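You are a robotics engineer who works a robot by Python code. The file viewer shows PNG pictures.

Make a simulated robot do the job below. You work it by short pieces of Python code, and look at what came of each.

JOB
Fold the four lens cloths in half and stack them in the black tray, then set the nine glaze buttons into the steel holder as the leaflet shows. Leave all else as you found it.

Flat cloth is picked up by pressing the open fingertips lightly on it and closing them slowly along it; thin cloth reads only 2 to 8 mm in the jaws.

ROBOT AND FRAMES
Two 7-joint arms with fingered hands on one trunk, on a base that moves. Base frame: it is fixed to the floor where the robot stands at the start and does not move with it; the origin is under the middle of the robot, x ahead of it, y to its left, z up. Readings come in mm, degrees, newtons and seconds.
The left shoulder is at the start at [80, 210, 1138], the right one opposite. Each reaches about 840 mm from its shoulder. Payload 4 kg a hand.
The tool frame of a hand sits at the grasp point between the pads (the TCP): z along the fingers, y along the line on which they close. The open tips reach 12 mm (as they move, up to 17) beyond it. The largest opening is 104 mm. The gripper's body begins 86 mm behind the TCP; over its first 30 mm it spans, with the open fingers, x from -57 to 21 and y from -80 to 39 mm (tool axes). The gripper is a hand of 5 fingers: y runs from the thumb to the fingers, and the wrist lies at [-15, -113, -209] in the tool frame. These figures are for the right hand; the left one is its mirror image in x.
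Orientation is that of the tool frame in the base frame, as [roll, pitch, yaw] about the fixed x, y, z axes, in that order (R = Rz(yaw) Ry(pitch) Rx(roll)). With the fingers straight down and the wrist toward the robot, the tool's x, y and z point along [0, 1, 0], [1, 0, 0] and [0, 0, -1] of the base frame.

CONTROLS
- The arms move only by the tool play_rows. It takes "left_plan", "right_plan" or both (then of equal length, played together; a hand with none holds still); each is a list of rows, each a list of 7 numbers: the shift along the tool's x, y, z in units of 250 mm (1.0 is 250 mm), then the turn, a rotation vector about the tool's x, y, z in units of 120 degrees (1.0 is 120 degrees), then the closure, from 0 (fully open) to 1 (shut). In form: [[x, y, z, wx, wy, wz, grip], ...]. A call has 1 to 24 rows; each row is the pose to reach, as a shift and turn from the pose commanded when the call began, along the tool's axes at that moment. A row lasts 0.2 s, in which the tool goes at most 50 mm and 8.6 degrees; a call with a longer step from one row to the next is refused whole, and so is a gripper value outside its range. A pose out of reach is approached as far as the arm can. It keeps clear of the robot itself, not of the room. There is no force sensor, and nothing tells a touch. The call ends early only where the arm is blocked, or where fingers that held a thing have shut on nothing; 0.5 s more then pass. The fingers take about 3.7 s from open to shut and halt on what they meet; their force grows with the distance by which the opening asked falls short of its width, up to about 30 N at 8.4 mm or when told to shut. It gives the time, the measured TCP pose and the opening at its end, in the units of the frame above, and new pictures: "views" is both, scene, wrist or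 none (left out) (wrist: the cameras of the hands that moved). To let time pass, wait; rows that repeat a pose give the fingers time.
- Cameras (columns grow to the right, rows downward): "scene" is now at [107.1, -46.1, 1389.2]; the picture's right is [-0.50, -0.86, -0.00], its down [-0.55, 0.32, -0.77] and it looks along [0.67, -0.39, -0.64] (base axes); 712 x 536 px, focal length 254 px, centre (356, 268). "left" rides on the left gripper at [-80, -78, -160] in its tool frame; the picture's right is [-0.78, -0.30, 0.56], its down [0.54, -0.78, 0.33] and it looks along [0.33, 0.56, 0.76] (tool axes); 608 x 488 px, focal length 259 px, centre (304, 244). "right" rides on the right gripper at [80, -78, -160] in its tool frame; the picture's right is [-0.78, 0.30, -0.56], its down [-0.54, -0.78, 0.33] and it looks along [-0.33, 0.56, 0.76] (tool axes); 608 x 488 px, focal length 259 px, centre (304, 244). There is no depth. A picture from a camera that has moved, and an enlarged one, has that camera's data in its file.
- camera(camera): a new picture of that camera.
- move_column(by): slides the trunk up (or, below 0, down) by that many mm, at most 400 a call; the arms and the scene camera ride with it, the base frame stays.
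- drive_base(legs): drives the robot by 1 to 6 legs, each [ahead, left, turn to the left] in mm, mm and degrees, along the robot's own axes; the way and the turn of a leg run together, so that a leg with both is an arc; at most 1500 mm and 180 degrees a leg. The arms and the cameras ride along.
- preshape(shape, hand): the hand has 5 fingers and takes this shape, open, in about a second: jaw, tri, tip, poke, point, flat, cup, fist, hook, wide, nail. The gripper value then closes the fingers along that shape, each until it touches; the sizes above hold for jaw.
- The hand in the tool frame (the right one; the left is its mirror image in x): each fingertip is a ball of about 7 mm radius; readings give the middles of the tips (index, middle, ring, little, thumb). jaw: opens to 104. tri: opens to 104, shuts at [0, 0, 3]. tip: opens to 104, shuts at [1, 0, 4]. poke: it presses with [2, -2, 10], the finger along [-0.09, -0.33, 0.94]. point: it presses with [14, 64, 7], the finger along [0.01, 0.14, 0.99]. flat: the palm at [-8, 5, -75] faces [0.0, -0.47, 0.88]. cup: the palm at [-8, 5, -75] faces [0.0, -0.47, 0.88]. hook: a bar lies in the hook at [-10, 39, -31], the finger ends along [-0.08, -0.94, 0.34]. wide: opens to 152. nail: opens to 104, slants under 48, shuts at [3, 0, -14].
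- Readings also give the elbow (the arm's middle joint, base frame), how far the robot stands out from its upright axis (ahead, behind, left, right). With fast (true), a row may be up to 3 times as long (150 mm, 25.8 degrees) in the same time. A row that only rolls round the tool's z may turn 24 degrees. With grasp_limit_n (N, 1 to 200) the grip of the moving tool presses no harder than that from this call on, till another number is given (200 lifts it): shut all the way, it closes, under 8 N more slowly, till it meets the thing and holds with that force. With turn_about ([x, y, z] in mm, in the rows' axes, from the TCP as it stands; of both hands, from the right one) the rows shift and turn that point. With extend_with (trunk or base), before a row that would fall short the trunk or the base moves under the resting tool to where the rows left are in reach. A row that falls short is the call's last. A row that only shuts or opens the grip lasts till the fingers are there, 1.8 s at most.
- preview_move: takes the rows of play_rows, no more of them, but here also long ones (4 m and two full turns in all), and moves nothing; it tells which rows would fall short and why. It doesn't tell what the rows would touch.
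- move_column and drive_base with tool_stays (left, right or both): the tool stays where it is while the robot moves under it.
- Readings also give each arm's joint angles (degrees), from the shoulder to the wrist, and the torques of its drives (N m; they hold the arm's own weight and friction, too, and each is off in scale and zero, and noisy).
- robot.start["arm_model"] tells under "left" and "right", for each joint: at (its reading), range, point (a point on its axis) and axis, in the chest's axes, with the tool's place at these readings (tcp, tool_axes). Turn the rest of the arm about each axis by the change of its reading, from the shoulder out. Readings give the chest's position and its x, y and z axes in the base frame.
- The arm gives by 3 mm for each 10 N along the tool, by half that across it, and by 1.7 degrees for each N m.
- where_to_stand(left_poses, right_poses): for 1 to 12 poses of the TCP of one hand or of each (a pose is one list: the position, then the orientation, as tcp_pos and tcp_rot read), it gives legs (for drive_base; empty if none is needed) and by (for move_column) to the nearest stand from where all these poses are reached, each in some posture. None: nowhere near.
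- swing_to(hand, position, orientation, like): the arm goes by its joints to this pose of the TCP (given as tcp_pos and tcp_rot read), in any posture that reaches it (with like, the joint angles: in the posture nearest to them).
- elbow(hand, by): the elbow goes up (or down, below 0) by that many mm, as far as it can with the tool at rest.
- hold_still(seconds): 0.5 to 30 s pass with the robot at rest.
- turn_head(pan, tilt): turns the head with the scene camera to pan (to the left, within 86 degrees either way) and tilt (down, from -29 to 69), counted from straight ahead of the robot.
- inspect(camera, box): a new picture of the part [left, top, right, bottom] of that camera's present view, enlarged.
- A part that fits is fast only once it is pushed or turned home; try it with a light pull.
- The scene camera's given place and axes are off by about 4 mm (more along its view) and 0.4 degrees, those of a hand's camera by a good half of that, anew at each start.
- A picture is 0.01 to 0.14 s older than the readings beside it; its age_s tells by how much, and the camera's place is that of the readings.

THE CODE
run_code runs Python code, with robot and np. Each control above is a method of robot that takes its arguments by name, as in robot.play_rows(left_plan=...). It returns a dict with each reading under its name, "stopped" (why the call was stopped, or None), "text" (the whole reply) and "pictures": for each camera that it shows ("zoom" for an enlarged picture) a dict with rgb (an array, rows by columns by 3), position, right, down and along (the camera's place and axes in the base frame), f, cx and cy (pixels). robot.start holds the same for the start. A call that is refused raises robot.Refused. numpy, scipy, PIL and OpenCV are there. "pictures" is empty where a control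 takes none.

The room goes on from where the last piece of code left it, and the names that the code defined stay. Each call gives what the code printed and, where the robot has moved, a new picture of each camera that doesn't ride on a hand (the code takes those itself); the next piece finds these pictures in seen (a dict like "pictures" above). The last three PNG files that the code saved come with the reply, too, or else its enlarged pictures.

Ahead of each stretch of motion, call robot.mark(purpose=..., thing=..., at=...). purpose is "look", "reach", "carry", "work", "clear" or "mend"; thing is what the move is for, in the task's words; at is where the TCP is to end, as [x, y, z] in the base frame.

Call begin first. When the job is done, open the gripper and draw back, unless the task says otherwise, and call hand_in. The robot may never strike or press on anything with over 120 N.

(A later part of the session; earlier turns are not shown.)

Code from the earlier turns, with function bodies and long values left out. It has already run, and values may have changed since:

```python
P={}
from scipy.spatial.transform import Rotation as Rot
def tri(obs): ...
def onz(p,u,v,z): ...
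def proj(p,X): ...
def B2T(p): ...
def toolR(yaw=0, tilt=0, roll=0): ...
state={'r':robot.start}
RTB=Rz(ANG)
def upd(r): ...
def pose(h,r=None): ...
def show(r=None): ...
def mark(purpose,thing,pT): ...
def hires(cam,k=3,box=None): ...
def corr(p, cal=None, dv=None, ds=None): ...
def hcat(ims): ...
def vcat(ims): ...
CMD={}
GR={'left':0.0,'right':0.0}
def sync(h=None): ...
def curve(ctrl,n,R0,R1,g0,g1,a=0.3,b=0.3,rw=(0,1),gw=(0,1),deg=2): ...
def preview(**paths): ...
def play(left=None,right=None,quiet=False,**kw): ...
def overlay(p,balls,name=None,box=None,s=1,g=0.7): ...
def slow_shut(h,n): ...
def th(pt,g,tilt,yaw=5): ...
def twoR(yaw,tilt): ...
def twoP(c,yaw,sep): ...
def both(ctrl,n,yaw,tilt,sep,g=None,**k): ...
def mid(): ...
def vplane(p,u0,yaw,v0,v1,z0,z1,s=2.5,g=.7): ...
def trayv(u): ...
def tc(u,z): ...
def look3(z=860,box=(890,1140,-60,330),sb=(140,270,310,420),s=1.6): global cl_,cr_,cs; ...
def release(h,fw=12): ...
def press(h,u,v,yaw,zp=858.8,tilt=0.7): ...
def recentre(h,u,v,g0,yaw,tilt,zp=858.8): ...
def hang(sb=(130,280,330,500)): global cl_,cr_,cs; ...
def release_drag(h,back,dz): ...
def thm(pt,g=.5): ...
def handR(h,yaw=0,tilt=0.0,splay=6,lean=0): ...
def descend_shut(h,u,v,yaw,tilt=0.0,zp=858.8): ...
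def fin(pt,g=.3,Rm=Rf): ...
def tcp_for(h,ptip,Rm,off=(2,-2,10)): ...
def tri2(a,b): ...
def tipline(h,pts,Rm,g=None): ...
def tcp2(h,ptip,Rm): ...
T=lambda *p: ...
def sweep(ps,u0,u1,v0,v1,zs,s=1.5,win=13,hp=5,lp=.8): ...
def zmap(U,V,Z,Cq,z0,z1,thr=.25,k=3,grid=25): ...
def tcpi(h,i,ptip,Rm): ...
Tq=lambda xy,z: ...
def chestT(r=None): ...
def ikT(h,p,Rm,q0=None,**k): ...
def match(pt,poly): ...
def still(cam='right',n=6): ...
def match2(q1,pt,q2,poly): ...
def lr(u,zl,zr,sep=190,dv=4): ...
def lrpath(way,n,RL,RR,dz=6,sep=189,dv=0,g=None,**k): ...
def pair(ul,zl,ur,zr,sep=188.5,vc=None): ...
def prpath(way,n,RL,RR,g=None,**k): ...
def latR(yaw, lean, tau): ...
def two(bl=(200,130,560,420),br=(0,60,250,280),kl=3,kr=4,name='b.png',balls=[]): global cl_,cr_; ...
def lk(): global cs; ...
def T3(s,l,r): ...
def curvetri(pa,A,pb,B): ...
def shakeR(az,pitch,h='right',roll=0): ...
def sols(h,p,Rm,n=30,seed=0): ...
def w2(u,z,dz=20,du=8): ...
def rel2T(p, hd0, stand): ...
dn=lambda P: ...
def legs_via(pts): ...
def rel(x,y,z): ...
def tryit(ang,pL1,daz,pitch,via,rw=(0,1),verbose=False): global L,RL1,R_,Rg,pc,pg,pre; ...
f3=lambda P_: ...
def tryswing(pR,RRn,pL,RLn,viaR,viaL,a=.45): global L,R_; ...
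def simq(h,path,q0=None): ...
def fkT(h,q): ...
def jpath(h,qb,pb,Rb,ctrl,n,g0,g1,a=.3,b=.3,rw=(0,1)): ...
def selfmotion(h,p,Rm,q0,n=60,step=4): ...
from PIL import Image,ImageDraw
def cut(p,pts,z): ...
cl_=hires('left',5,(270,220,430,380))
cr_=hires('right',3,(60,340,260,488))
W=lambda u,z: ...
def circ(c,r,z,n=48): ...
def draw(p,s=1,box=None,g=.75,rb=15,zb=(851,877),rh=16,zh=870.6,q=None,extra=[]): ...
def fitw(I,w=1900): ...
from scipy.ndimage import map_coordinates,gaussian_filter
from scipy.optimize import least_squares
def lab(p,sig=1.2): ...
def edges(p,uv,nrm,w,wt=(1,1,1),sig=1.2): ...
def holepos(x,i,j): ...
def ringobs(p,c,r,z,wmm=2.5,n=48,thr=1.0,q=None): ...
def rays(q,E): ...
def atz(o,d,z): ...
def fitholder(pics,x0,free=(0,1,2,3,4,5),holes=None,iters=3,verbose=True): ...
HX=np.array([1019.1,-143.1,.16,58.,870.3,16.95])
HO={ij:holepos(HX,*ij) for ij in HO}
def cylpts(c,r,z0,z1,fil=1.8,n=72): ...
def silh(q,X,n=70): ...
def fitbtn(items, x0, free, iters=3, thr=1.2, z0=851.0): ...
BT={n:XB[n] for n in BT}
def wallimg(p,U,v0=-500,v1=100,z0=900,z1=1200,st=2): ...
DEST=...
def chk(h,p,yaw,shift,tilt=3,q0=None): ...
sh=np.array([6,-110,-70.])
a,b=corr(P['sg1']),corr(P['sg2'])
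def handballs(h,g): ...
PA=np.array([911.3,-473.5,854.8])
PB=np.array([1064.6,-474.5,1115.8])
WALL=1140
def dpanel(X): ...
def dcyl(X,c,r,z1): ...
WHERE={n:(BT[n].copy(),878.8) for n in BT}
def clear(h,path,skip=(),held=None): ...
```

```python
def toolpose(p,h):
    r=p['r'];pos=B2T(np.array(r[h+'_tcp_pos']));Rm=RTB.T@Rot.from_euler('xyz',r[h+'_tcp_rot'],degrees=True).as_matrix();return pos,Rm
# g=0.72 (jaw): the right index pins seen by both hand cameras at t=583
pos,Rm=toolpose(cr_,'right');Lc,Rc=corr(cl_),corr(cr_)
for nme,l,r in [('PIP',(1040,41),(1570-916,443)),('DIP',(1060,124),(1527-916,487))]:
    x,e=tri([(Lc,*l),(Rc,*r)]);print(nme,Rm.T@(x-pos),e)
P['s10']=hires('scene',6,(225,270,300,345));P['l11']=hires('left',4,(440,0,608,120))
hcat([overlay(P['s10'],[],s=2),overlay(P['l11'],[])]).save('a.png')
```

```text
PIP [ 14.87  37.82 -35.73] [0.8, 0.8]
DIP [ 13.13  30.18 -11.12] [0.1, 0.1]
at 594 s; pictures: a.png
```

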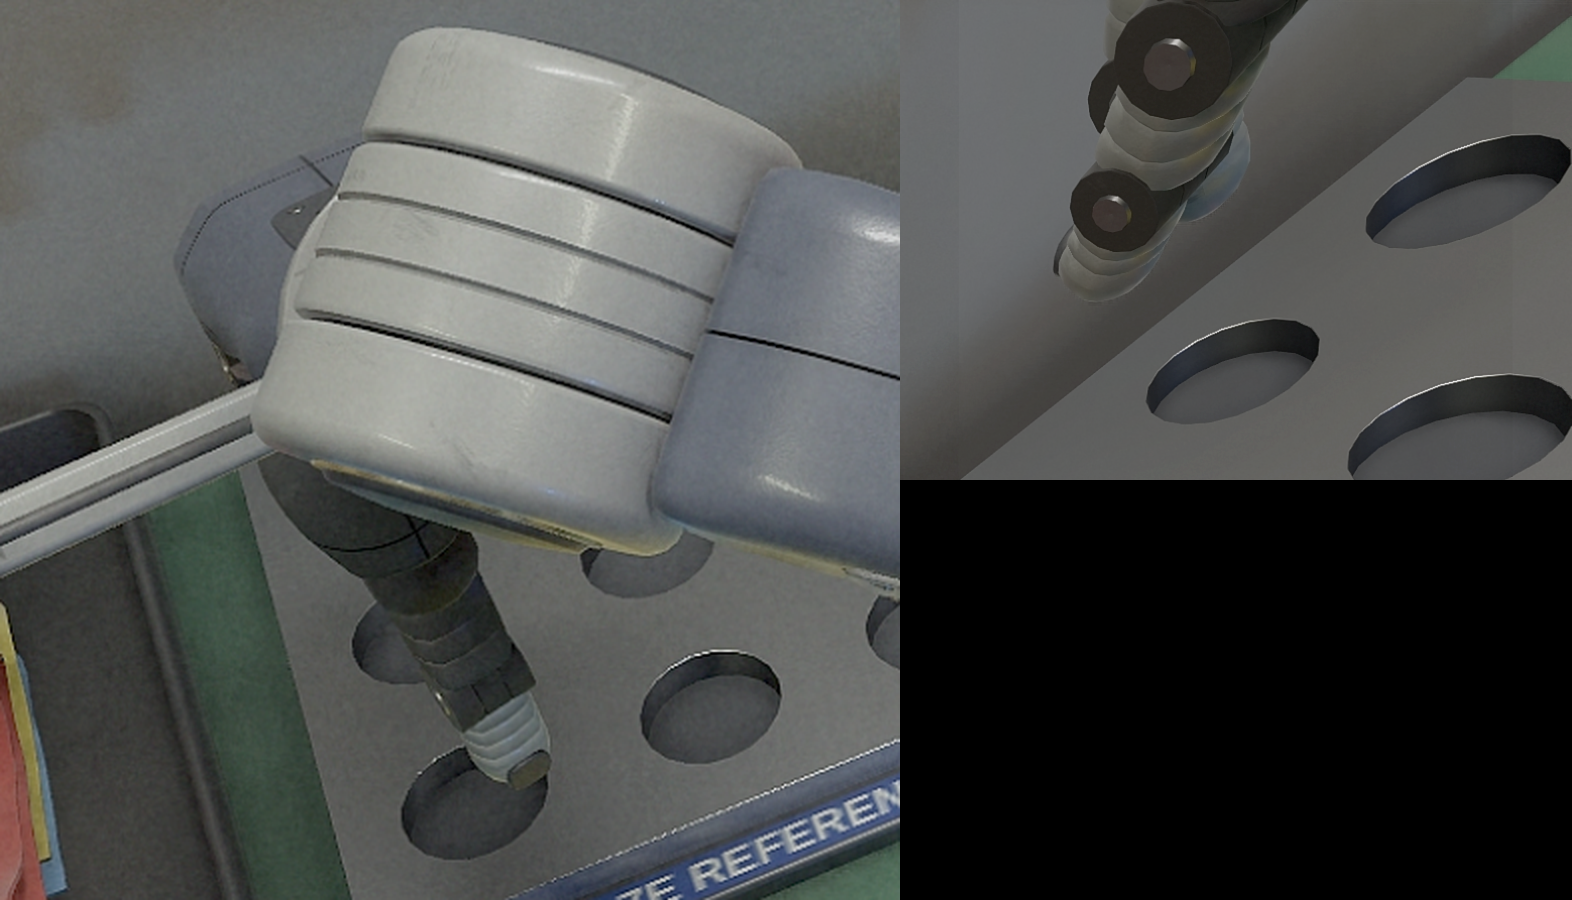

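```python
def handballs(h,g):
    yt=max(59.5-52*g,21.5);d=yt-22
    ch=[[(8.5,yt,4,7.5),(8,30+.85*d,-11,8),(8,38+.6*d,-36,9.3),(11,27,-90,12)],[(-9,yt,4,7.5),(-9,33+.85*d,-11,8),(-9,44+.6*d,-38,9.3),(-9,27,-92,12)],
        [(-25,-7,-55,7.5),(-28,28,-52,10),(-29,26,-95,12)],[(-36,-8,-62,7.5),(-45,22,-65,10),(-47,20,-102,11)],
        [(0,-yt-1,3,8),(3,-yt-12,-12,10),(5,-yt-25,-40,16),(0,-55,-95,20)],
        [(-42,15,-105,16),(-42,-30,-130,17),(-35,-60,-160,22)],[(8,20,-100,16),(6,-30,-130,18),(3,-60,-160,22)],[(-17,22,-103,17),(-17,-30,-130,22)],
        [(-15,-70,-168,43),(-15,-113,-209,55)],[(20,-95,-190,8),(80,-78,-160,22)]]
    out=[]
    for c in ch:
        c=np.array(c,float)
        for p,q in zip(c[:-1],c[1:]):
            n=max(2,int(np.linalg.norm((q-p)[:3])/5));out.append(np.linspace(p,q,n))
    B=np.vstack(out)
    if h=='left': B[:,0]*=-1
    return B
WALL=1133
for n in ('orange','yellow'):
    out=[]
    for yaw in range(-55,21,10):
        for roll in (0,-5,-10,-13):
            for tilt in (2,5,8):
                R=toolR(yaw,tilt,roll);way=[(0,0,876),(0,0,895),(0,4,910),(-3,20,925),(-8,50,935)]
                c=clear('right',[(np.array([*BT[n],0])+w,R,.61) for w in way],skip=('orange',n))
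                if n=='orange':
                    c2=clear('right',[(np.array([*HO[0,2],886]),toolR(-10,tilt,roll),.66)],skip=BT);c['wall2']=c2['wall']
                out.append((min(v[0] for v in c.values()),yaw,tilt,roll,c))
    out.sort(key=lambda t:-t[0])
    for o in out[:8]: print(n,o)
```

```text
orange (7.4, -35, 8, -10, {'panel': (12.2, 2), 'yellow': (9.5, 1), 'black': (10.5, 1), 'blue': (12.0, 1), 'wall2': (7.4, 1)})
orange (7.4, -25, 8, -10, {'panel': (12.6, 2), 'yellow': (7.4, 1), 'black': (17.9, 1), 'blue': (7.4, 1), 'wall2': (7.4, 1)})
orange (7.1, -35, 8, -13, {'panel': (17.4, 2), 'yellow': (9.3, 1), 'black': (9.5, 1), 'blue': (12.5, 1), 'wall2': (7.1, 1)})
orange (7.1, -25, 8, -13, {'panel': (17.8, 2), 'yellow': (7.2, 1), 'black': (16.8, 1), 'blue': (7.5, 1), 'wall2': (7.1, 1)})
orange (7.1, 5, 8, -13, {'panel': (13.4, 2), 'yellow': (7.9, 1), 'blue': (8.4, 1), 'wall2': (7.1, 1)})
orange (7.1, 15, 8, -13, {'panel': (7.7, 1), 'yellow': (7.7, 1), 'blue': (13.4, 1), 'wall2': (7.1, 1)})
orange (6.8, 5, 8, -10, {'panel': (6.8, 1), 'yellow': (7.7, 1), 'blue': (9.4, 1), 'wall2': (7.4, 1)})
orange (6.0, -5, 8, -10, {'panel': (10.2, 2), 'yellow': (8.8, 1), 'blue': (6.0, 1), 'wall2': (7.4, 1)})
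yellow (8.5, -55, 8, 0, {'wall': (8.5, 3)})
yellow (7.3, -55, 5, 0, {'wall': (7.3, 3)})
yellow (5.4, -55, 2, 0, {'wall': (5.4, 1)})
yellow (4.6, -45, 8, 0, {'wall': (4.6, 3), 'black': (21.3, 1)})
yellow (3.1, -45, 5, 0, {'panel': (24.4, 3), 'wall': (3.1, 3), 'black': (24.3, 1)})
yellow (2.8, -55, 8, -5, {'wall': (2.8, 3)})
yellow (2.3, -45, 8, -5, {'wall': (2.3, 3), 'black': (21.7, 1)})
yellow (1.6, -45, 2, 0, {'panel': (23.0, 3), 'wall': (1.6, 1)})
at 594 s; pictures: none, as the robot has not moved
```

```python
SH=lambda h:simq(h,[(*CMD[h],0)])[0][2][1]
shR=np.array(fkT('right',np.array(state['r']['right_joint angles']))[2][1]);print(shR)
out=[]
for yaw in range(-60,-24,5):
    for roll in (0,3,6,8):
        for tilt in (5,6.5,8):
            R=toolR(yaw,tilt,roll);way=[(0,0,876),(0,0,895),(-1,4,910),(-4,20,925),(-10,50,935)]
            c=clear('right',[(np.array([*BT['yellow'],0])+w,R,.62) for w in way],skip=('orange','yellow'))
            c['wall2']=clear('right',[(np.array([*HO[0,1],886]),toolR(-25,tilt,roll),.66)],skip=BT)['wall']
            d=np.linalg.norm(np.array([*BT['yellow'],876])+R@[-15,-113,-209]-shR)
            if d<590: out.append((min(v[0] for v in c.values()),yaw,tilt,roll,round(d),c))
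out.sort(key=lambda t:-t[0])
for o in out[:10]: print(o)
Ro=toolR(-30,7,-8.5);po=np.array([*BT['orange'],875.5])
R_=curve([CMD['right'][0],(985,-250,965),po+[-8,45,60],po+[0,6,36]],20,CMD['right'][1],Ro,0,.59,.25,.45,rw=(0,.85),gw=(0,.6))
Rr=toolR(5,4,0);pr_=np.array([*BT['red'],875.5])
L=curve([CMD['left'][0],(880,220,970),pr_+[0,-10,85],pr_+[0,0,60]],20,CMD['left'][1],Rr,0,.56,.25,.45,rw=(0,.85),gw=(0,.6))
preview(left=L,right=R_);print(clear('right',R_));print(clear('left',L))
print(simq('left',L)[-1][2][3],simq('right',R_)[-1][2][3])
```

```text
[ 423.78 -272.78 1241.32]
(14.2, -60, 8, 8, 586, {'panel': (18.7, 3), 'wall': (15.3, 2), 'wall2': (14.2, 1)})
(13.2, -60, 6.5, 8, 588, {'panel': (18.0, 3), 'wall': (14.8, 1), 'wall2': (13.2, 1)})
(12.9, -55, 8, 8, 579, {'panel': (17.1, 3), 'wall': (12.9, 2), 'black': (23.6, 1), 'wall2': (14.2, 1)})
(12.3, -55, 6.5, 8, 581, {'panel': (16.5, 3), 'wall': (12.3, 2), 'wall2': (13.2, 1)})
(12.2, -60, 5, 8, 590, {'panel': (17.4, 3), 'wall': (14.3, 1), 'wall2': (12.2, 1)})
(11.8, -55, 8, 6, 584, {'panel': (19.8, 3), 'wall': (11.8, 1), 'black': (24.1, 1), 'wall2': (13.6, 1)})
(11.7, -55, 5, 8, 584, {'panel': (15.6, 3), 'wall': (11.7, 2), 'wall2': (12.2, 1)})
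(11.2, -55, 6.5, 6, 586, {'panel': (19.1, 3), 'wall': (11.2, 1), 'wall2': (12.7, 1)})
(10.6, -55, 5, 6, 588, {'panel': (18.4, 3), 'wall': (10.6, 1), 'wall2': (11.7, 1)})
(10.6, -50, 8, 8, 574, {'panel': (15.0, 3), 'wall': (10.6, 2), 'black': (22.0, 1), 'wall2': (14.2, 1)})
{'left': array([16.4,  0.8]), 'right': array([22.1,  2.8])} every row is in reach
left fingertips at the last pose, as now bent (base frame): [[946.0, -28.0, 937.0], [952.0, -11.0, 936.0], [890.0, 25.0, 990.0], [891.0, 37.0, 996.0], [837.0, 14.0, 930.0]]
right fingertips at the last pose, as now bent (base frame): [[842.0, -807.0, 914.0], [829.0, -819.0, 916.0], [778.0, -766.0, 968.0], [769.0, -770.0, 976.0], [763.0, -720.0, 903.0]]
{'panel': (11.7, 20), 'orange': (23.2, 20)}
{}
[550.59 125.9  977.56] [ 628.89 -424.24 1082.04]
at 597 s; pictures: scene
```

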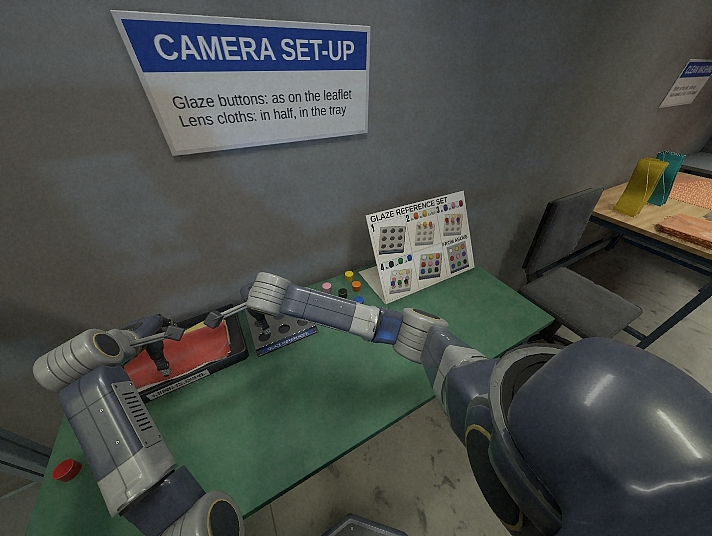

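```python
R_=curve([CMD['right'][0],(985,-250,965),po+[-10,70,65],po+[-3,20,42]],20,CMD['right'][1],Ro,0,.59,.25,.45,rw=(0,.85),gw=(0,.6))
print(clear('right',R_))
mark('reach','orange glaze button',po)
play(left=L,right=R_)
def snap(h,k=5,box=None):
    box=box or {'right':(200,215,400,375),'left':(208,215,408,375)}[h];return hires(h,k,box)
RB,ZB=15.6,(852,878.8)
def dr(p,**k): return draw(p,rb=RB,zb=ZB,rh=HX[5],zh=HX[4],**k)
a,b=snap('left',4,(208,215,438,435)),snap('right',4,(170,215,400,435));s_=hires('scene',6,(290,215,400,330))
hcat([dr(a),dr(b)]).save('b.png');overlay(s_,[]).save('a.png')
```

```text
{'panel': (24.0, 20)}
t 601.1 stopped None base [334.65 -67.44   2.6 ] chest z 1241.2
left [830.57 328.05 935.4 ] rot [ 0.26 -3.79  4.69] gap 45.6 elbow [549.33 126.04 978.  ] q [-4.1, 31.5, 45.6, 97.8, 3.6, -88.2, -40.2]
    tips [[-8.7, 29.8, 3.5], [7.5, 30.3, 4.2], [24.6, -7.2, -55.0], [35.6, -7.3, -61.8], [0.4, -30.8, 2.6]] tq [0.16, 12.22, -1.73, 7.76, 0.74, 0.8, 0.1]
right [1023.03 -402.78  917.  ] rot [-10.17  -4.51 -30.48] gap 41.9 elbow [ 628.39 -421.53 1078.  ] q [33.8, 58.9, -61.7, 58.0, 10.4, -70.5, 50.3]
    tips [[8.8, 27.8, 3.7], [-9.0, 27.9, 3.4], [-24.9, -6.7, -55.5], [-36.0, -8.1, -62.2], [0.6, -29.3, 2.9]] tq [0.48, 12.15, 1.58, 4.61, -0.64, 0.47, -0.15]
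left err [ 0.09  0.15 -0.1 ] [ 0.08  0.21 -0.3 ]
right err [-0.14 -0.26 -0.5 ] [-0.02  0.1  -0.07]
at 601 s; pictures: scene, b.png, a.png
```

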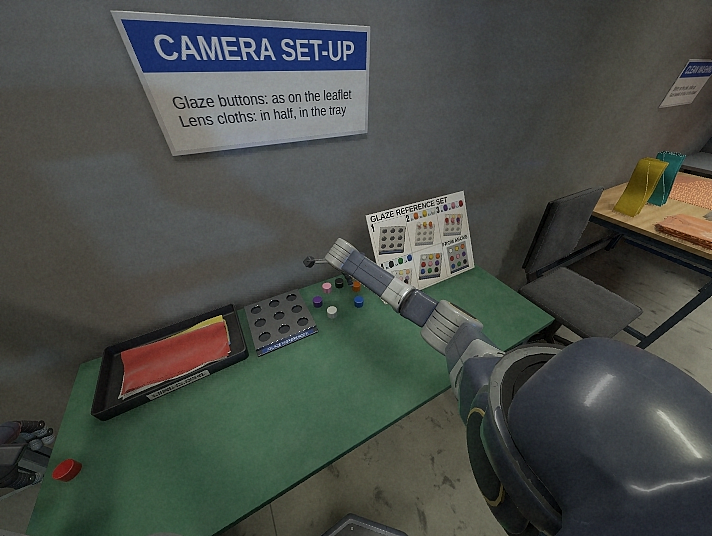

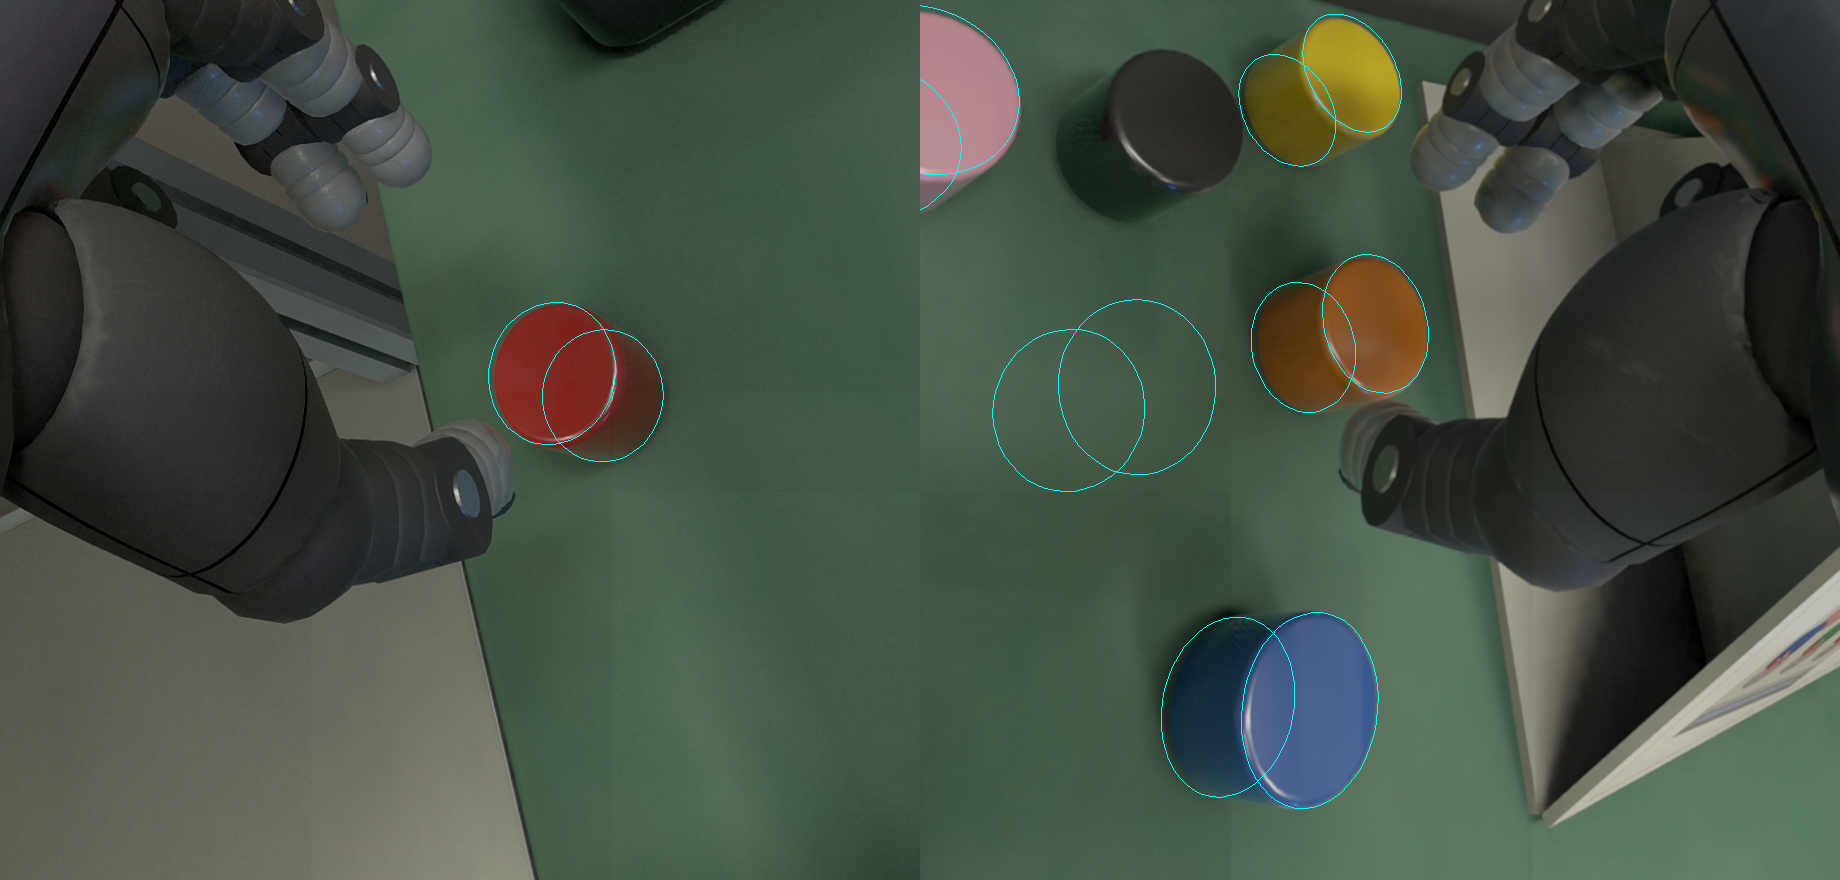

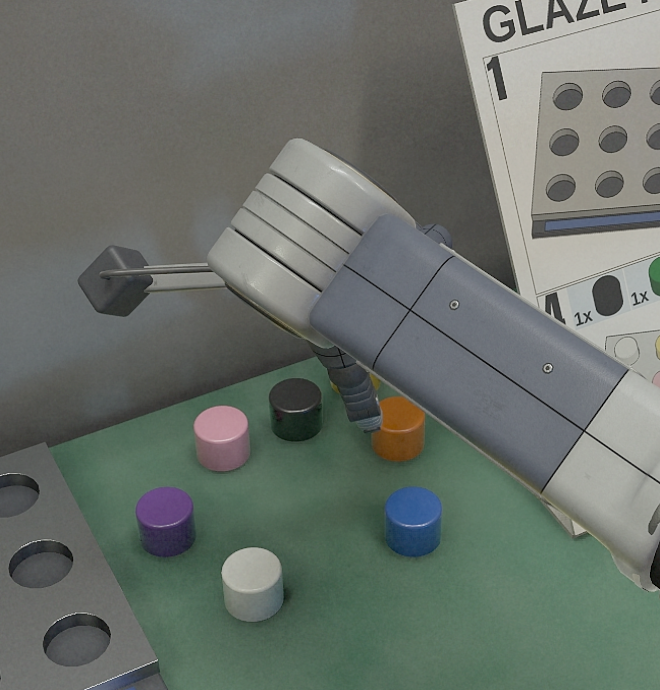

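```python
q=corr(b);BT['black']=onz(q,1176-920,121,878.8)[:2];print(BT['black'])
X0=dict(r=15.6,z0=852.2,z1=878.8)
x,m,n=fitbtn([(b,k) for k in ('black','yellow','orange','blue')],{**BT,**X0},['black','yellow','orange','blue']);print({k:(x[k],x[k]-BT[k]) for k in ('black','yellow','orange','blue')},m)
x2,m,n=fitbtn([(s_,k) for k in ('black','pink','purple','white','blue')],{**BT,**X0},['black','pink','purple','white','blue']);print({k:(x2[k],x2[k]-BT[k]) for k in ('black','pink','purple','white','blue')},m)
x3,m,n=fitbtn([(a,'red')],{**BT,**X0},['red']);print(x3['red'],m)
for k in ('black','yellow','orange','blue'): BT[k]=x[k]
BT['red']=x3['red'];WHERE={n:(BT[n].copy(),878.8) for n in BT}
P['s11']=hires('scene',4,(20,270,330,536));print(fitholder([P['s11']],HX,free=(0,1,2,4)))
dr(P['s11']).save('a.png')
print(state['r']['stopped'],state['r']['text'][:600])
```

```text
[1068.22 -374.65]
{'black': (array([1069.53, -376.42]), array([ 1.31, -1.77])), 'yellow': (array([1087.43, -426.28]), array([-0.55, -0.71])), 'orange': (array([1025.8 , -423.21]), array([-0.36, -0.68])), 'blue': (array([ 955.63, -395.03]), array([-0.07, -0.63]))} 0.12
{'black': (array([1069.79, -375.66]), array([ 1.57, -1.01])), 'pink': (array([1067.69, -326.56]), array([-0.06,  0.1 ])), 'purple': (array([1020.5 , -272.47]), array([0.18, 0.18])), 'white': (array([ 956.32, -296.61]), array([-0.07,  0.3 ])), 'blue': (array([ 955.88, -394.35]), array([0.17, 0.05]))} 0.17
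[830.06 327.25] 0.1
[1019.27, -142.57, 0.19, 58.0, 869.47, 16.95] n 432 med 0.16
[1019.27 -142.57    0.19   58.    869.47   16.95]
None time_s: 601.1
left_tcp_pos: [893.0, -2.3, 935.4]
left_tcp_rot: [176.2, -0.1, 73.0]
left_finger_gap: 45.6
left_shape: tri
left_fingertips: [[-8.7, 29.8, 3.5], [7.5, 30.3, 4.2], [24.6, -7.2, -55.0], [35.6, -7.3, -61.8], [0.4, -30.8, 2.6]]
left_joint angles: [-4.1, 31.5, 45.6, 97.8, 3.6, -88.2, -40.2]
left_joint torques: [0.16, 12.22, -1.73, 7.76, 0.74, 0.8, 0.1]
left_elbow: [557.0, -86.0, 978.0]
right_tcp_pos: [801.6, -752.5, 917.0]
right_tcp_rot: [173.0, 8.5, 37.2]
right_finger_gap: 41.9
right_shape: tri
right_fingertips: [[8.8, 27.8, 3.7], [-9.0, 27.9, 3.4], [-24.9, -6.7, -55.5], [-36.0, -8.1,
at 601 s; pictures: a.png
```

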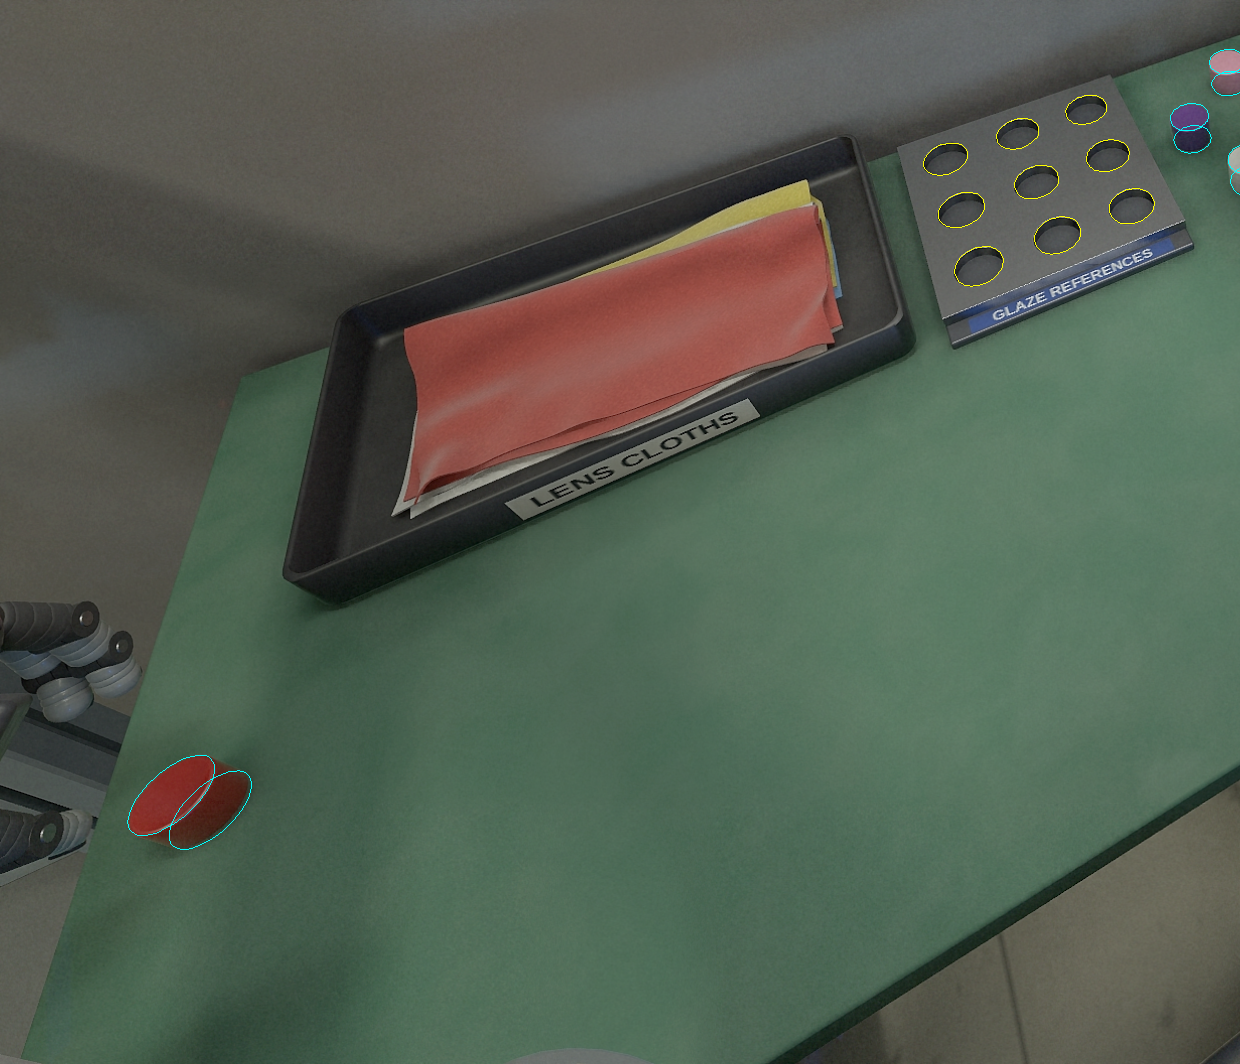

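```python
def grasp_pt(n,R,z=875.5):
    return np.array([*(BT[n]-(R@[0,.5,3.5])[:2]),z])
po=grasp_pt('orange',Ro)
R_=curve([CMD['right'][0],po+[0,0,28],po],8,Ro,Ro,.59,.59,.3,.5)
print(clear('right',R_,skip=('orange',)),clear('right',R_).get('orange'))
mark('reach','orange glaze button',po)
play(right=R_+[(po,Ro,1)],grasp_limit_n=12)
b=snap('right',5,(200,215,400,375));dr(b).save('b.png')
```

```text
{'panel': (11.9, 4), 'yellow': (7.5, 8), 'blue': (8.3, 8)} (6.3, 7)
t 604.5 stopped None base [334.65 -67.44   2.6 ] chest z 1240.8
left [830.73 327.9  935.7 ] rot [ 0.26 -3.89  4.69] gap 45.6 elbow [549.33 126.04 978.  ] q [-4.1, 31.6, 45.5, 97.9, 3.5, -88.3, -40.2]
    tips [[-8.7, 29.8, 3.5], [7.5, 30.3, 4.2], [24.6, -7.2, -55.0], [35.6, -7.3, -61.8], [0.4, -30.8, 2.6]] tq [0.31, 12.41, -1.81, 7.17, 0.76, 0.77, 0.09]
right [1025.24 -422.68  874.9 ] rot [-10.2   -4.61 -30.48] gap 25.8 elbow [ 621.71 -420.96 1070.  ] q [34.4, 57.0, -63.6, 52.0, 9.6, -62.8, 51.2]
    tips [[8.8, 19.0, 3.9], [-9.4, 19.0, 2.5], [-25.0, -6.9, -59.8], [-36.1, -6.5, -65.9], [-0.1, -20.1, 2.6]] tq [-0.39, 13.25, 2.24, 4.32, -0.54, 0.46, -0.1]
right err [-0.03 -0.38 -0.6 ] [-0.07  0.01 -0.05]
at 604 s; pictures: scene, b.png
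```

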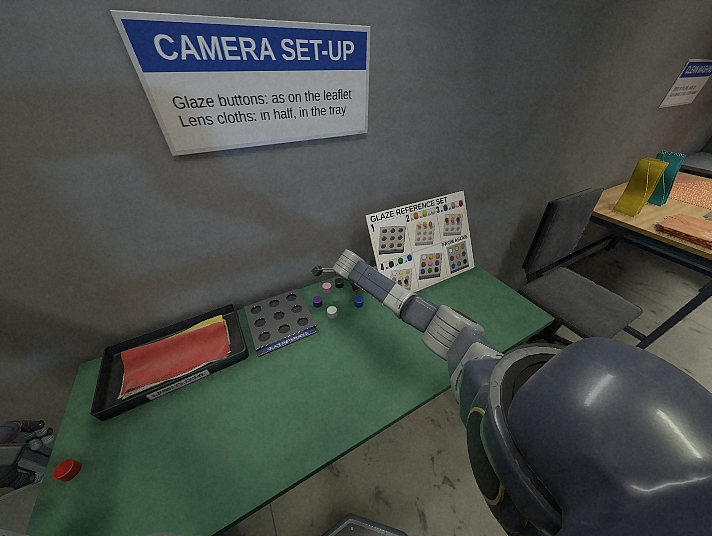

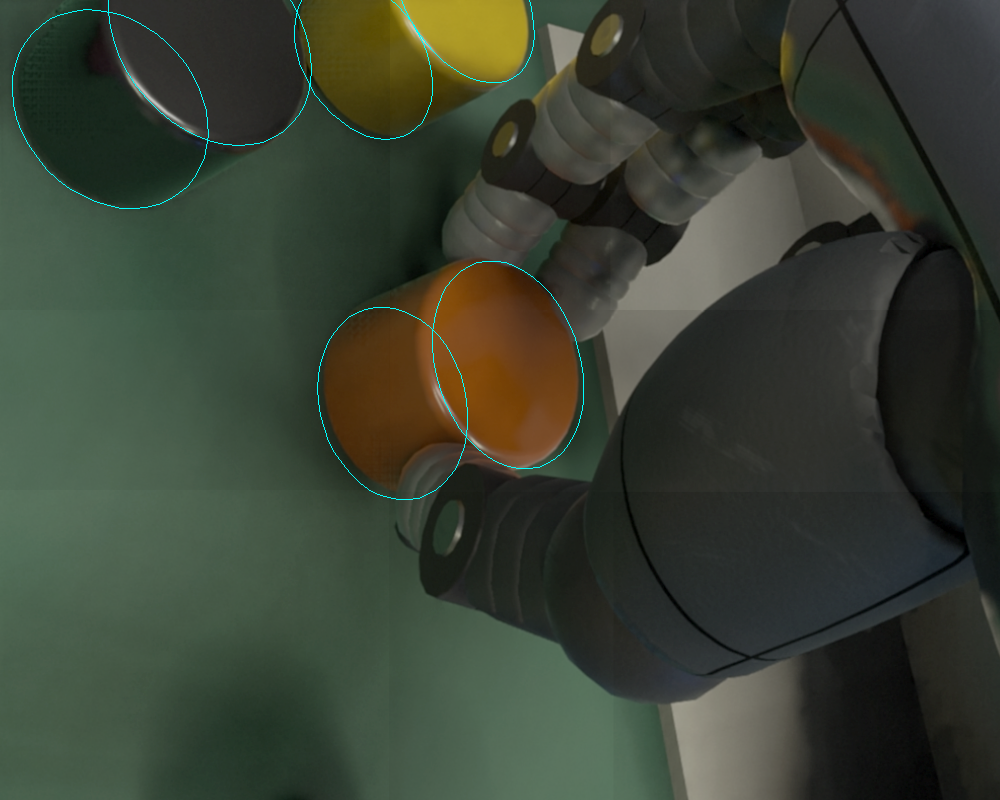

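```python
HELD={}
def note_held(h,n,p):
    x,m,k=fitbtn([(p,n)],{**BT,**X0},[n]);pos,Rm=pose(h)
    HELD[h]=dict(n=n,c=Rm.T@(np.array([*x[n],865.5])-pos),ax=Rm.T@np.array([0,0,1.]));print(n,'moved by',x[n]-BT[n],'fit',m,'in tool',HELD[h]['c'])
ZF=861.5;ZC=ZF+13.5  # hole floor, seated centre (table: 852)
def tcp_for(h,R,c): return np.array(c,float)-R@HELD[h]['c']
note_held('right','orange',b)
Rp=toolR(-12,7,-8.5);hov=tcp_for('right',Rp,[*HO[0,2],ZC+15])
R_=curve([po,po+[0,2,32],po+[8,70,62],hov+[-8,-35,45],hov+[0,0,16],hov],20,Ro,Rp,1,1,.3,.45,rw=(.25,.85))
print(hov,clear('right',R_,skip=('orange',),held=HELD['right']['c']));r=preview(right=R_)
if 'every row' in r['text']:
    mark('carry','orange glaze button',hov-[0,0,15])
    play(right=R_);b=snap('right',5,(190,205,390,385));dr(b).save('b.png')
```

```text
orange moved by [ 0.88 -0.1 ] fit 0.15 in tool [1.59 0.4  9.39]
[1075.7 -200.8  899.4] {'panel': (13.4, 2), 'wall': (10.6, 20), 'yellow': (13.4, 1), 'black': (22.2, 4), 'blue': (16.2, 1)}
{'right': array([18.2,  1.8])} every row is in reach
right fingertips at the last pose, as now bent (base frame): [[946.0, -588.0, 896.0], [936.0, -603.0, 900.0], [904.0, -589.0, 961.0], [898.0, -597.0, 968.0], [909.0, -574.0, 894.0]]
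t 608.9 stopped None base [334.65 -67.44   2.6 ] chest z 1241.1
left [830.73 328.44 935.4 ] rot [ 0.26 -3.79  4.69] gap 45.6 elbow [549.33 126.04 978.  ] q [-4.1, 31.5, 45.5, 97.9, 3.6, -88.3, -40.2]
    tips [[-8.7, 29.8, 3.5], [7.5, 30.3, 4.2], [24.6, -7.2, -55.0], [35.6, -7.3, -61.8], [0.4, -30.8, 2.6]] tq [0.23, 12.33, -1.79, 7.13, 0.76, 0.78, 0.1]
right [1075.94 -200.91  899.1 ] rot [ -9.24  -5.99 -12.44] gap 24.4 elbow [ 686.33 -315.6  1103.  ] q [7.4, 64.4, -62.0, 39.1, 14.1, -60.4, 50.4]
    tips [[8.8, 19.0, 3.9], [-9.4, 17.5, 2.8], [-24.8, -4.2, -65.4], [-37.5, -5.4, -71.3], [0.3, -20.8, 3.4]] tq [-0.36, 13.8, 1.26, 3.59, -0.72, 0.51, -0.07]
right err [ 0.23 -0.12 -0.3 ] [-0.05  0.09  0.03]
at 609 s; pictures: scene, b.png
```

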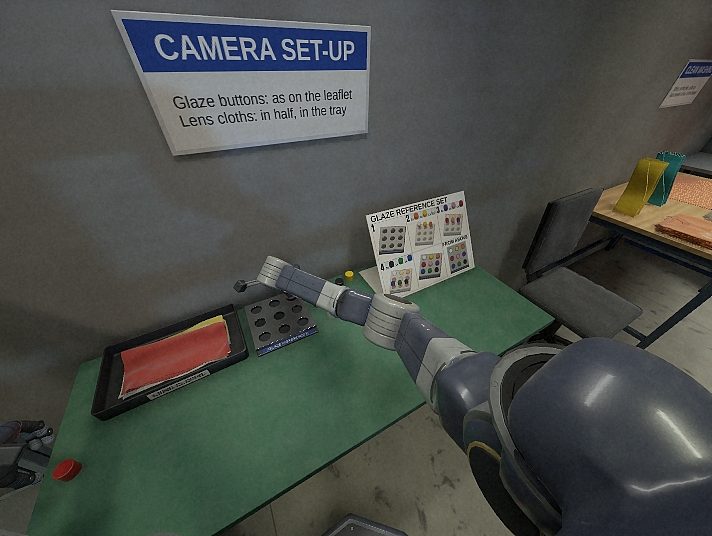

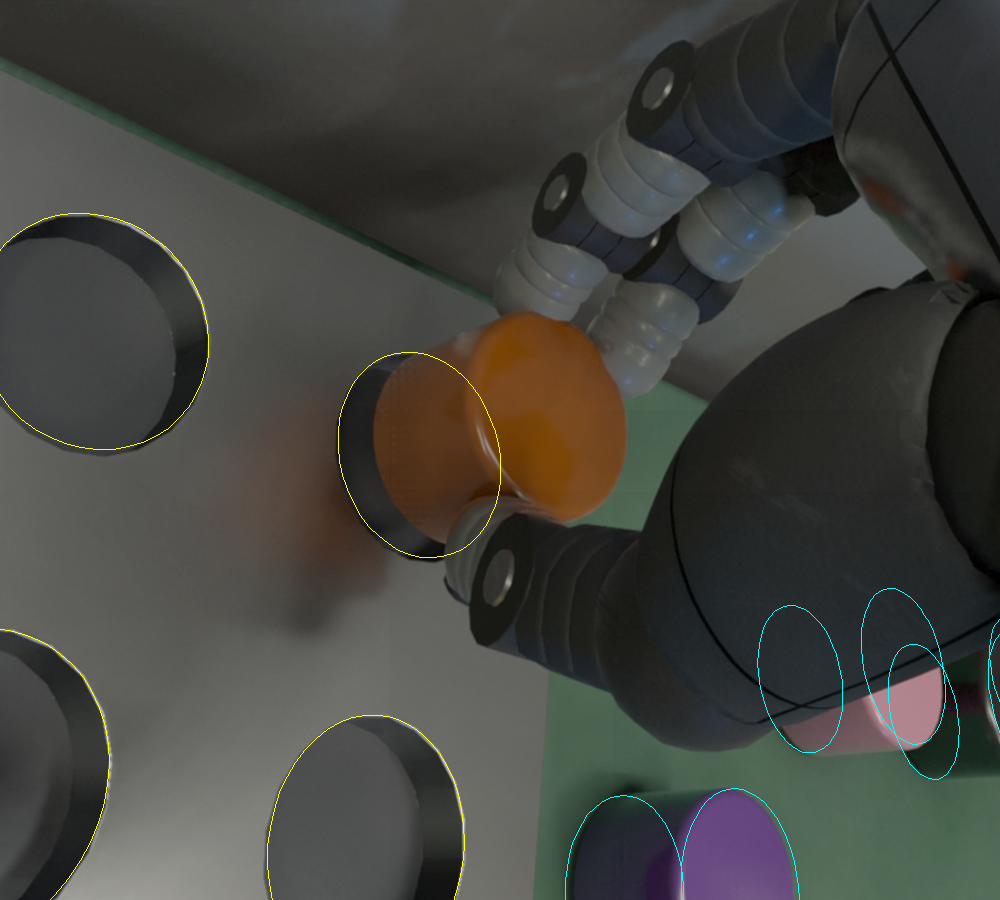

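```python
CY=cylpts((0,0),15.6,-13.3,13.3)
def cyl3(y): return y[:3]+CY@Rot.from_rotvec(np.radians([y[3],y[4],0])).as_matrix().T
def fit5(p,y0,sig=(3,3,.4,4,4),balls=None):
    q=corr(p);y=np.array(y0,float);y0=y.copy()
    for it in range(3):
        X=cyl3(y);uv,nr=silh(q,X,120);sc=q['f']/((y[:3]-q['position'])@q['along'])
        e,g=edges(p,uv,nr,(2.5,1.5,1.)[it]*sc,wt=(.6,1,1),sig=1.5);m=g>.8
        if balls is not None:
            for c,r in balls: m&=np.linalg.norm(e-proj(q,c),axis=1)>r*q['f']/((c-q['position'])@q['along'])
        e,nr=e[m],nr[m]
        res=lambda y:np.r_[((proj(q,cyl3(y))@nr.T).max(0)-np.sum(e*nr,1))/sc,(y-y0)/np.array(sig)*.5]
        s=least_squares(res,y,loss='cauchy',f_scale=.3);y=s.x
    return y,round(float(np.median(abs(s.fun[:-5]))),2),e
def thumb_balls(h):
    pos,Rm=pose(h);t=np.array(state['r'][h+'_fingertips'])[4];sx=1 if h=='right' else -1
    return [(pos+Rm@t,9.5),(pos+Rm@(t+[3*sx,-10,-12]),13),(pos+Rm@(t+[3*sx,-16,-24]),13)]
def heldfit(h,p):
    pos,Rm=pose(h);c=pos+Rm@HELD[h]['c'];ax=Rm@HELD[h]['ax'];y0=np.r_[c,np.degrees(-ax[1]),np.degrees(ax[0])]
    y,m,e=fit5(p,y0,balls=thumb_balls(h));return y0,y,m,e
def showfit(p,y,e,name='b.png'):
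    I=dr(p);d=ImageDraw.Draw(I);uv,_=silh(corr(p),cyl3(y),200);d.line([tuple(x) for x in uv],fill=(0,255,0))
    for x in e: d.ellipse([x[0]-1.5,x[1]-1.5,x[0]+1.5,x[1]+1.5],fill=(255,0,255))
    I.save(name)
WHERE.pop('orange');BTo=BT.pop('orange')
y0,y,m,e=heldfit('right',b);print(y0,y,m)
hx=fitholder([b],HX,free=(0,1,4),holes=[[(0,1),(1,1),(1,2)]]);print(holepos(hx,0,2))
hx=fitholder([b],HX,free=(0,1),holes=[[(0,1),(1,1),(1,2)]]);print(holepos(hx,0,2))
showfit(b,y,e)
```

```text
[1077.48 -201.06  889.7     0.02    0.1 ] [1077.33 -201.93  888.3     0.94   -2.56] 0.07
[1018.9, -143.42, 0.16, 58.0, 869.51, 16.95] n 84 med 0.13
[1077.06 -201.26]
[1018.6, -142.99, 0.16, 58.0, 870.3, 16.95] n 84 med 0.15
[1076.76 -200.83]
at 609 s; pictures: b.png
```

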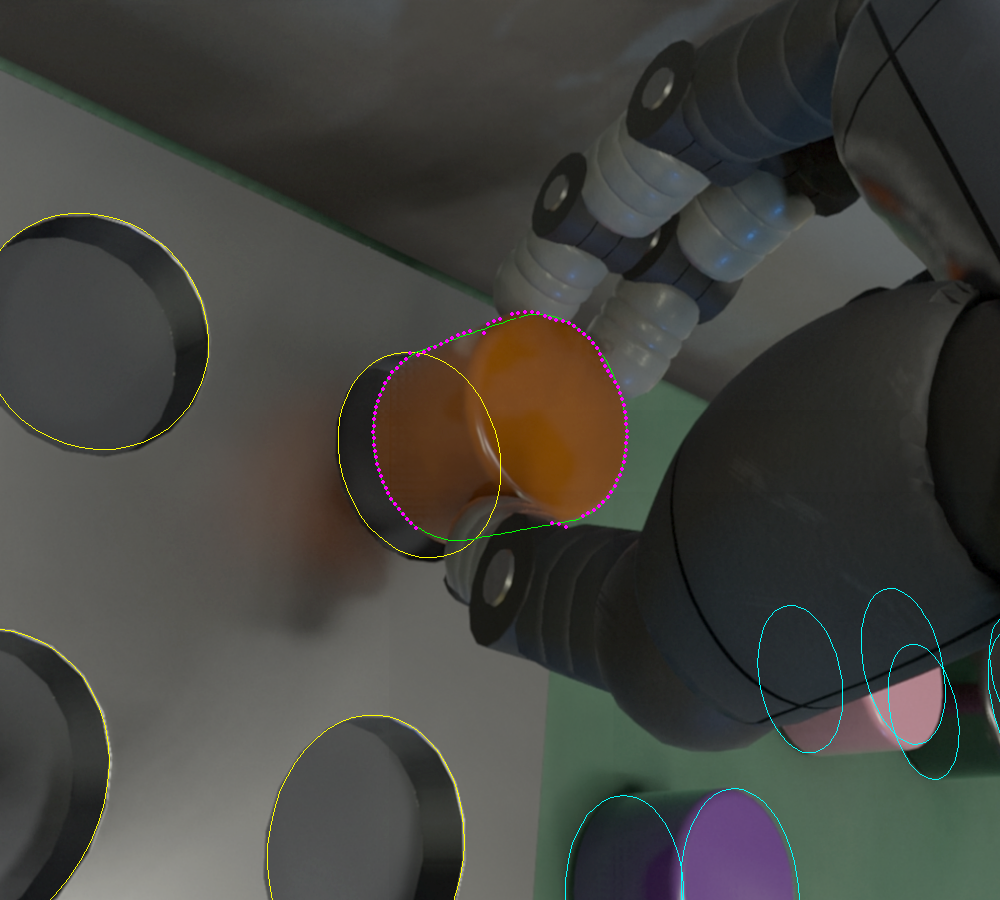

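```python
def insert_path(h,y,hole,ztop,extra=.3):
    ax=Rot.from_rotvec(np.radians([y[3],y[4],0])).as_matrix()[:,2];bot=y[:3]-ax*13.3*.7
    d=np.r_[hole-bot[:2],(ztop-9+13.3)-y[2]-extra];p,Rm=CMD[h];print('correction',d)
    return [(p+d*[a,a,c],Rm,1) for a,c in [(.8,.12),(1,.33),(1,.6),(1,.85),(1,1)]]
hx=fitholder([b],HX,free=(0,1,4),holes=[[(0,1),(1,1),(1,2)]],verbose=False)
# depth of the holes from the floor's edge
q=corr(b)
for ij in [(0,1),(1,2),(1,1)]:
    c=holepos(hx,*ij);dv=c-q['position'][:2];a0=np.arctan2(dv[1],dv[0]);t=a0+np.linspace(-.5,.5,15);sc=[]
    for dep in np.arange(6,13,.25):
        X=np.c_[c[0]+16.9*np.cos(t),c[1]+16.9*np.sin(t),np.full(15,hx[4]-dep)];uv=proj(q,X);A=lab(b)[0];gy,gx=np.gradient(A)
        sc.append(map_coordinates(np.hypot(gx,gy),[uv[:,1]-.5,uv[:,0]-.5],order=1).mean())
    print(ij,'depth',np.arange(6,13,.25)[np.argmax(sc)])
tq0=np.array(state['r']['right_joint torques'])
play(right=insert_path('right',y,holepos(hx,0,2),hx[4]))
b=snap('right',5,(190,205,390,385));y0,y,m,e=heldfit('right',b);print(y0,y,m)
hx=fitholder([b],HX,free=(0,1,4),holes=[[(0,1),(1,1),(1,2)]]);print(holepos(hx,0,2));showfit(b,y,e)
```

```text
(0, 1) depth 9.5
(1, 2) depth 9.25
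(1, 1) depth 9.5
correction [ -0.69   0.51 -14.79]
t 610.2 stopped None base [334.65 -67.44   2.6 ] chest z 1241.1
left [830.79 328.57 935.4 ] rot [ 0.26 -3.79  4.69] gap 45.6 elbow [549.33 126.04 978.  ] q [-4.1, 31.5, 45.5, 97.9, 3.6, -88.3, -40.2]
    tips [[-8.7, 29.8, 3.5], [7.5, 30.3, 4.2], [24.6, -7.2, -55.0], [35.6, -7.3, -61.8], [0.4, -30.8, 2.6]] tq [0.22, 12.28, -1.81, 7.27, 0.78, 0.77, 0.08]
right [1075.33 -199.65  883.9 ] rot [ -9.35  -5.97 -12.53] gap 24.4 elbow [ 684.48 -310.95 1099.  ] q [6.5, 63.4, -62.1, 37.2, 13.2, -58.4, 51.3]
    tips [[8.8, 19.0, 3.9], [-9.4, 17.5, 2.8], [-24.8, -4.2, -65.4], [-37.5, -5.4, -71.3], [0.3, -20.8, 3.4]] tq [0.26, 14.29, 0.88, 4.28, -0.61, 0.49, -0.04]
right err [ 0.31  0.64 -0.71] [-0.14  0.11 -0.07]
[1076.87 -199.82  874.5    -0.07    0.12] [1075.56 -199.25  874.56   -3.72    0.05] 0.17
[1018.93, -143.24, 0.16, 58.0, 869.93, 16.95] n 99 med 0.17
[1077.1  -201.08]
at 610 s; pictures: scene, b.png
```

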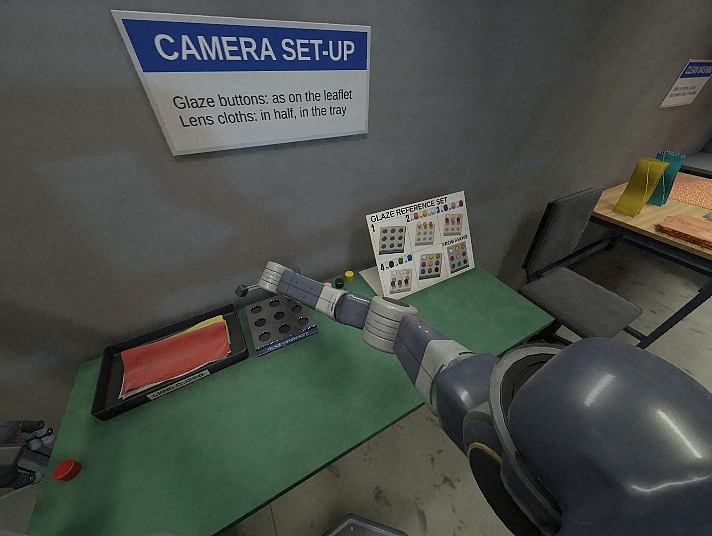

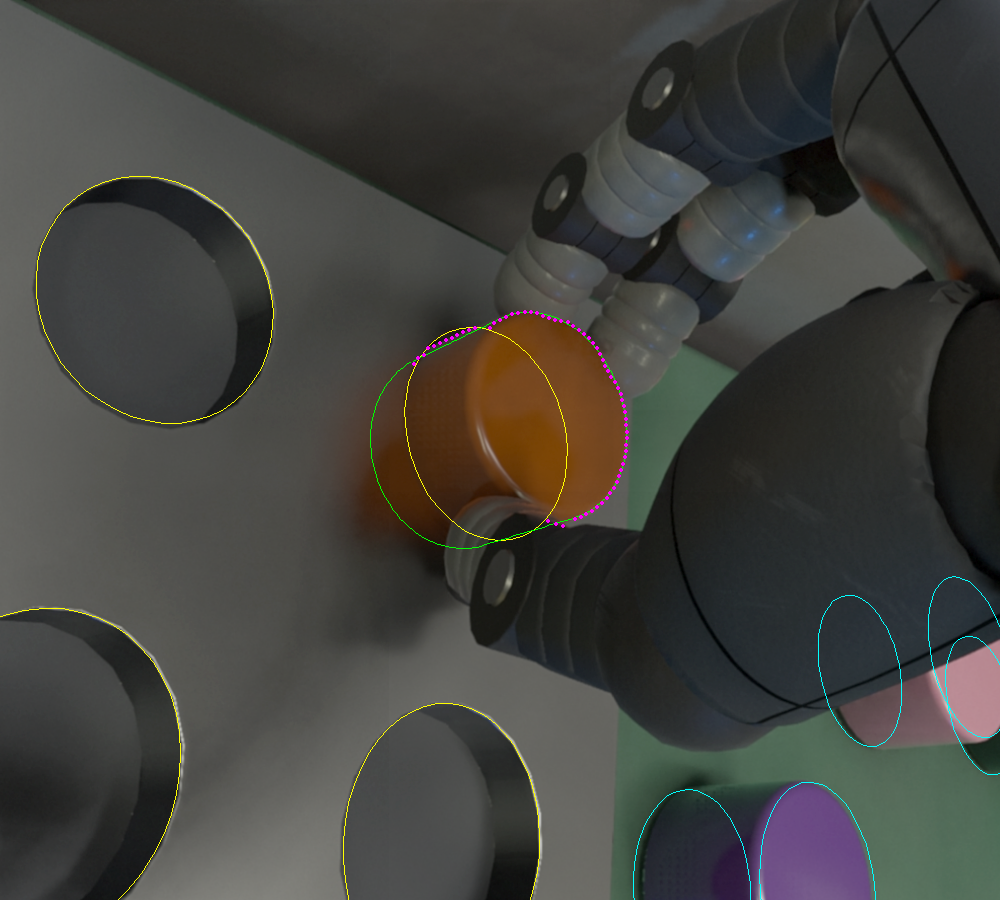

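```python
WHERE['orange']=(HO[0,2],887.5)
out=[]
for yaw in range(-60,1,5):
    for roll in (0,3,6,9):
        for tilt in (5,7,9):
          for off in (0,2):
            R=toolR(yaw,tilt,roll);way=[(0,0,0),(0,0,18),(-1,3,35),(-4,20,50),(-10,50,60)];pg=grasp_pt('yellow',R)-off*R[:,1]*[1,1,0]
            c=clear('right',[(pg+w,R,.61) for w in way],skip=('orange','yellow'))
            d=np.linalg.norm(pg+R@[-15,-113,-209]-shR)
            if d<590: out.append((min(v[0] for v in c.values()),yaw,tilt,roll,off,round(d),c))
out.sort(key=lambda t:-t[0])
for o in out[:14]: print(o)
```

```text
(5.4, -30, 9, 3, 2, 562, {'panel': (9.8, 3), 'wall': (5.4, 2), 'black': (6.8, 1)})
(4.7, -35, 5, 6, 2, 570, {'panel': (6.0, 3), 'wall': (5.1, 1), 'black': (4.7, 1)})
(4.5, -25, 9, 3, 2, 561, {'panel': (5.7, 3), 'wall': (4.5, 1), 'black': (10.7, 1)})
(4.3, -30, 9, 0, 2, 565, {'panel': (15.6, 3), 'wall': (4.3, 2), 'black': (6.0, 1)})
(4.2, -35, 7, 6, 0, 567, {'panel': (6.7, 3), 'wall': (4.8, 2), 'black': (4.2, 1)})
(4.2, -35, 7, 6, 2, 565, {'panel': (7.1, 3), 'wall': (6.4, 2), 'black': (4.2, 1)})
(4.0, -30, 7, 3, 2, 567, {'panel': (8.9, 3), 'wall': (4.0, 1), 'black': (7.1, 1)})
(4.0, -30, 9, 6, 2, 560, {'panel': (4.0, 3), 'wall': (6.5, 2), 'black': (7.7, 1)})
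(3.9, -35, 5, 3, 2, 574, {'panel': (11.6, 3), 'wall': (3.9, 1), 'black': (3.9, 1)})
(3.9, -35, 9, 6, 0, 563, {'panel': (7.6, 3), 'wall': (6.1, 2), 'black': (3.9, 1)})
(3.9, -35, 9, 6, 2, 561, {'panel': (8.0, 3), 'wall': (7.7, 2), 'black': (3.9, 1)})
(3.7, -30, 9, 3, 0, 564, {'panel': (9.5, 3), 'wall': (3.7, 2), 'black': (6.7, 1)})
(3.7, -30, 9, 6, 0, 561, {'panel': (3.7, 3), 'wall': (4.8, 2), 'black': (7.5, 1)})
(3.6, -25, 9, 0, 2, 563, {'panel': (11.8, 3), 'wall': (3.6, 1), 'black': (9.8, 1)})
at 610 s; pictures: none, as the robot has not moved
```

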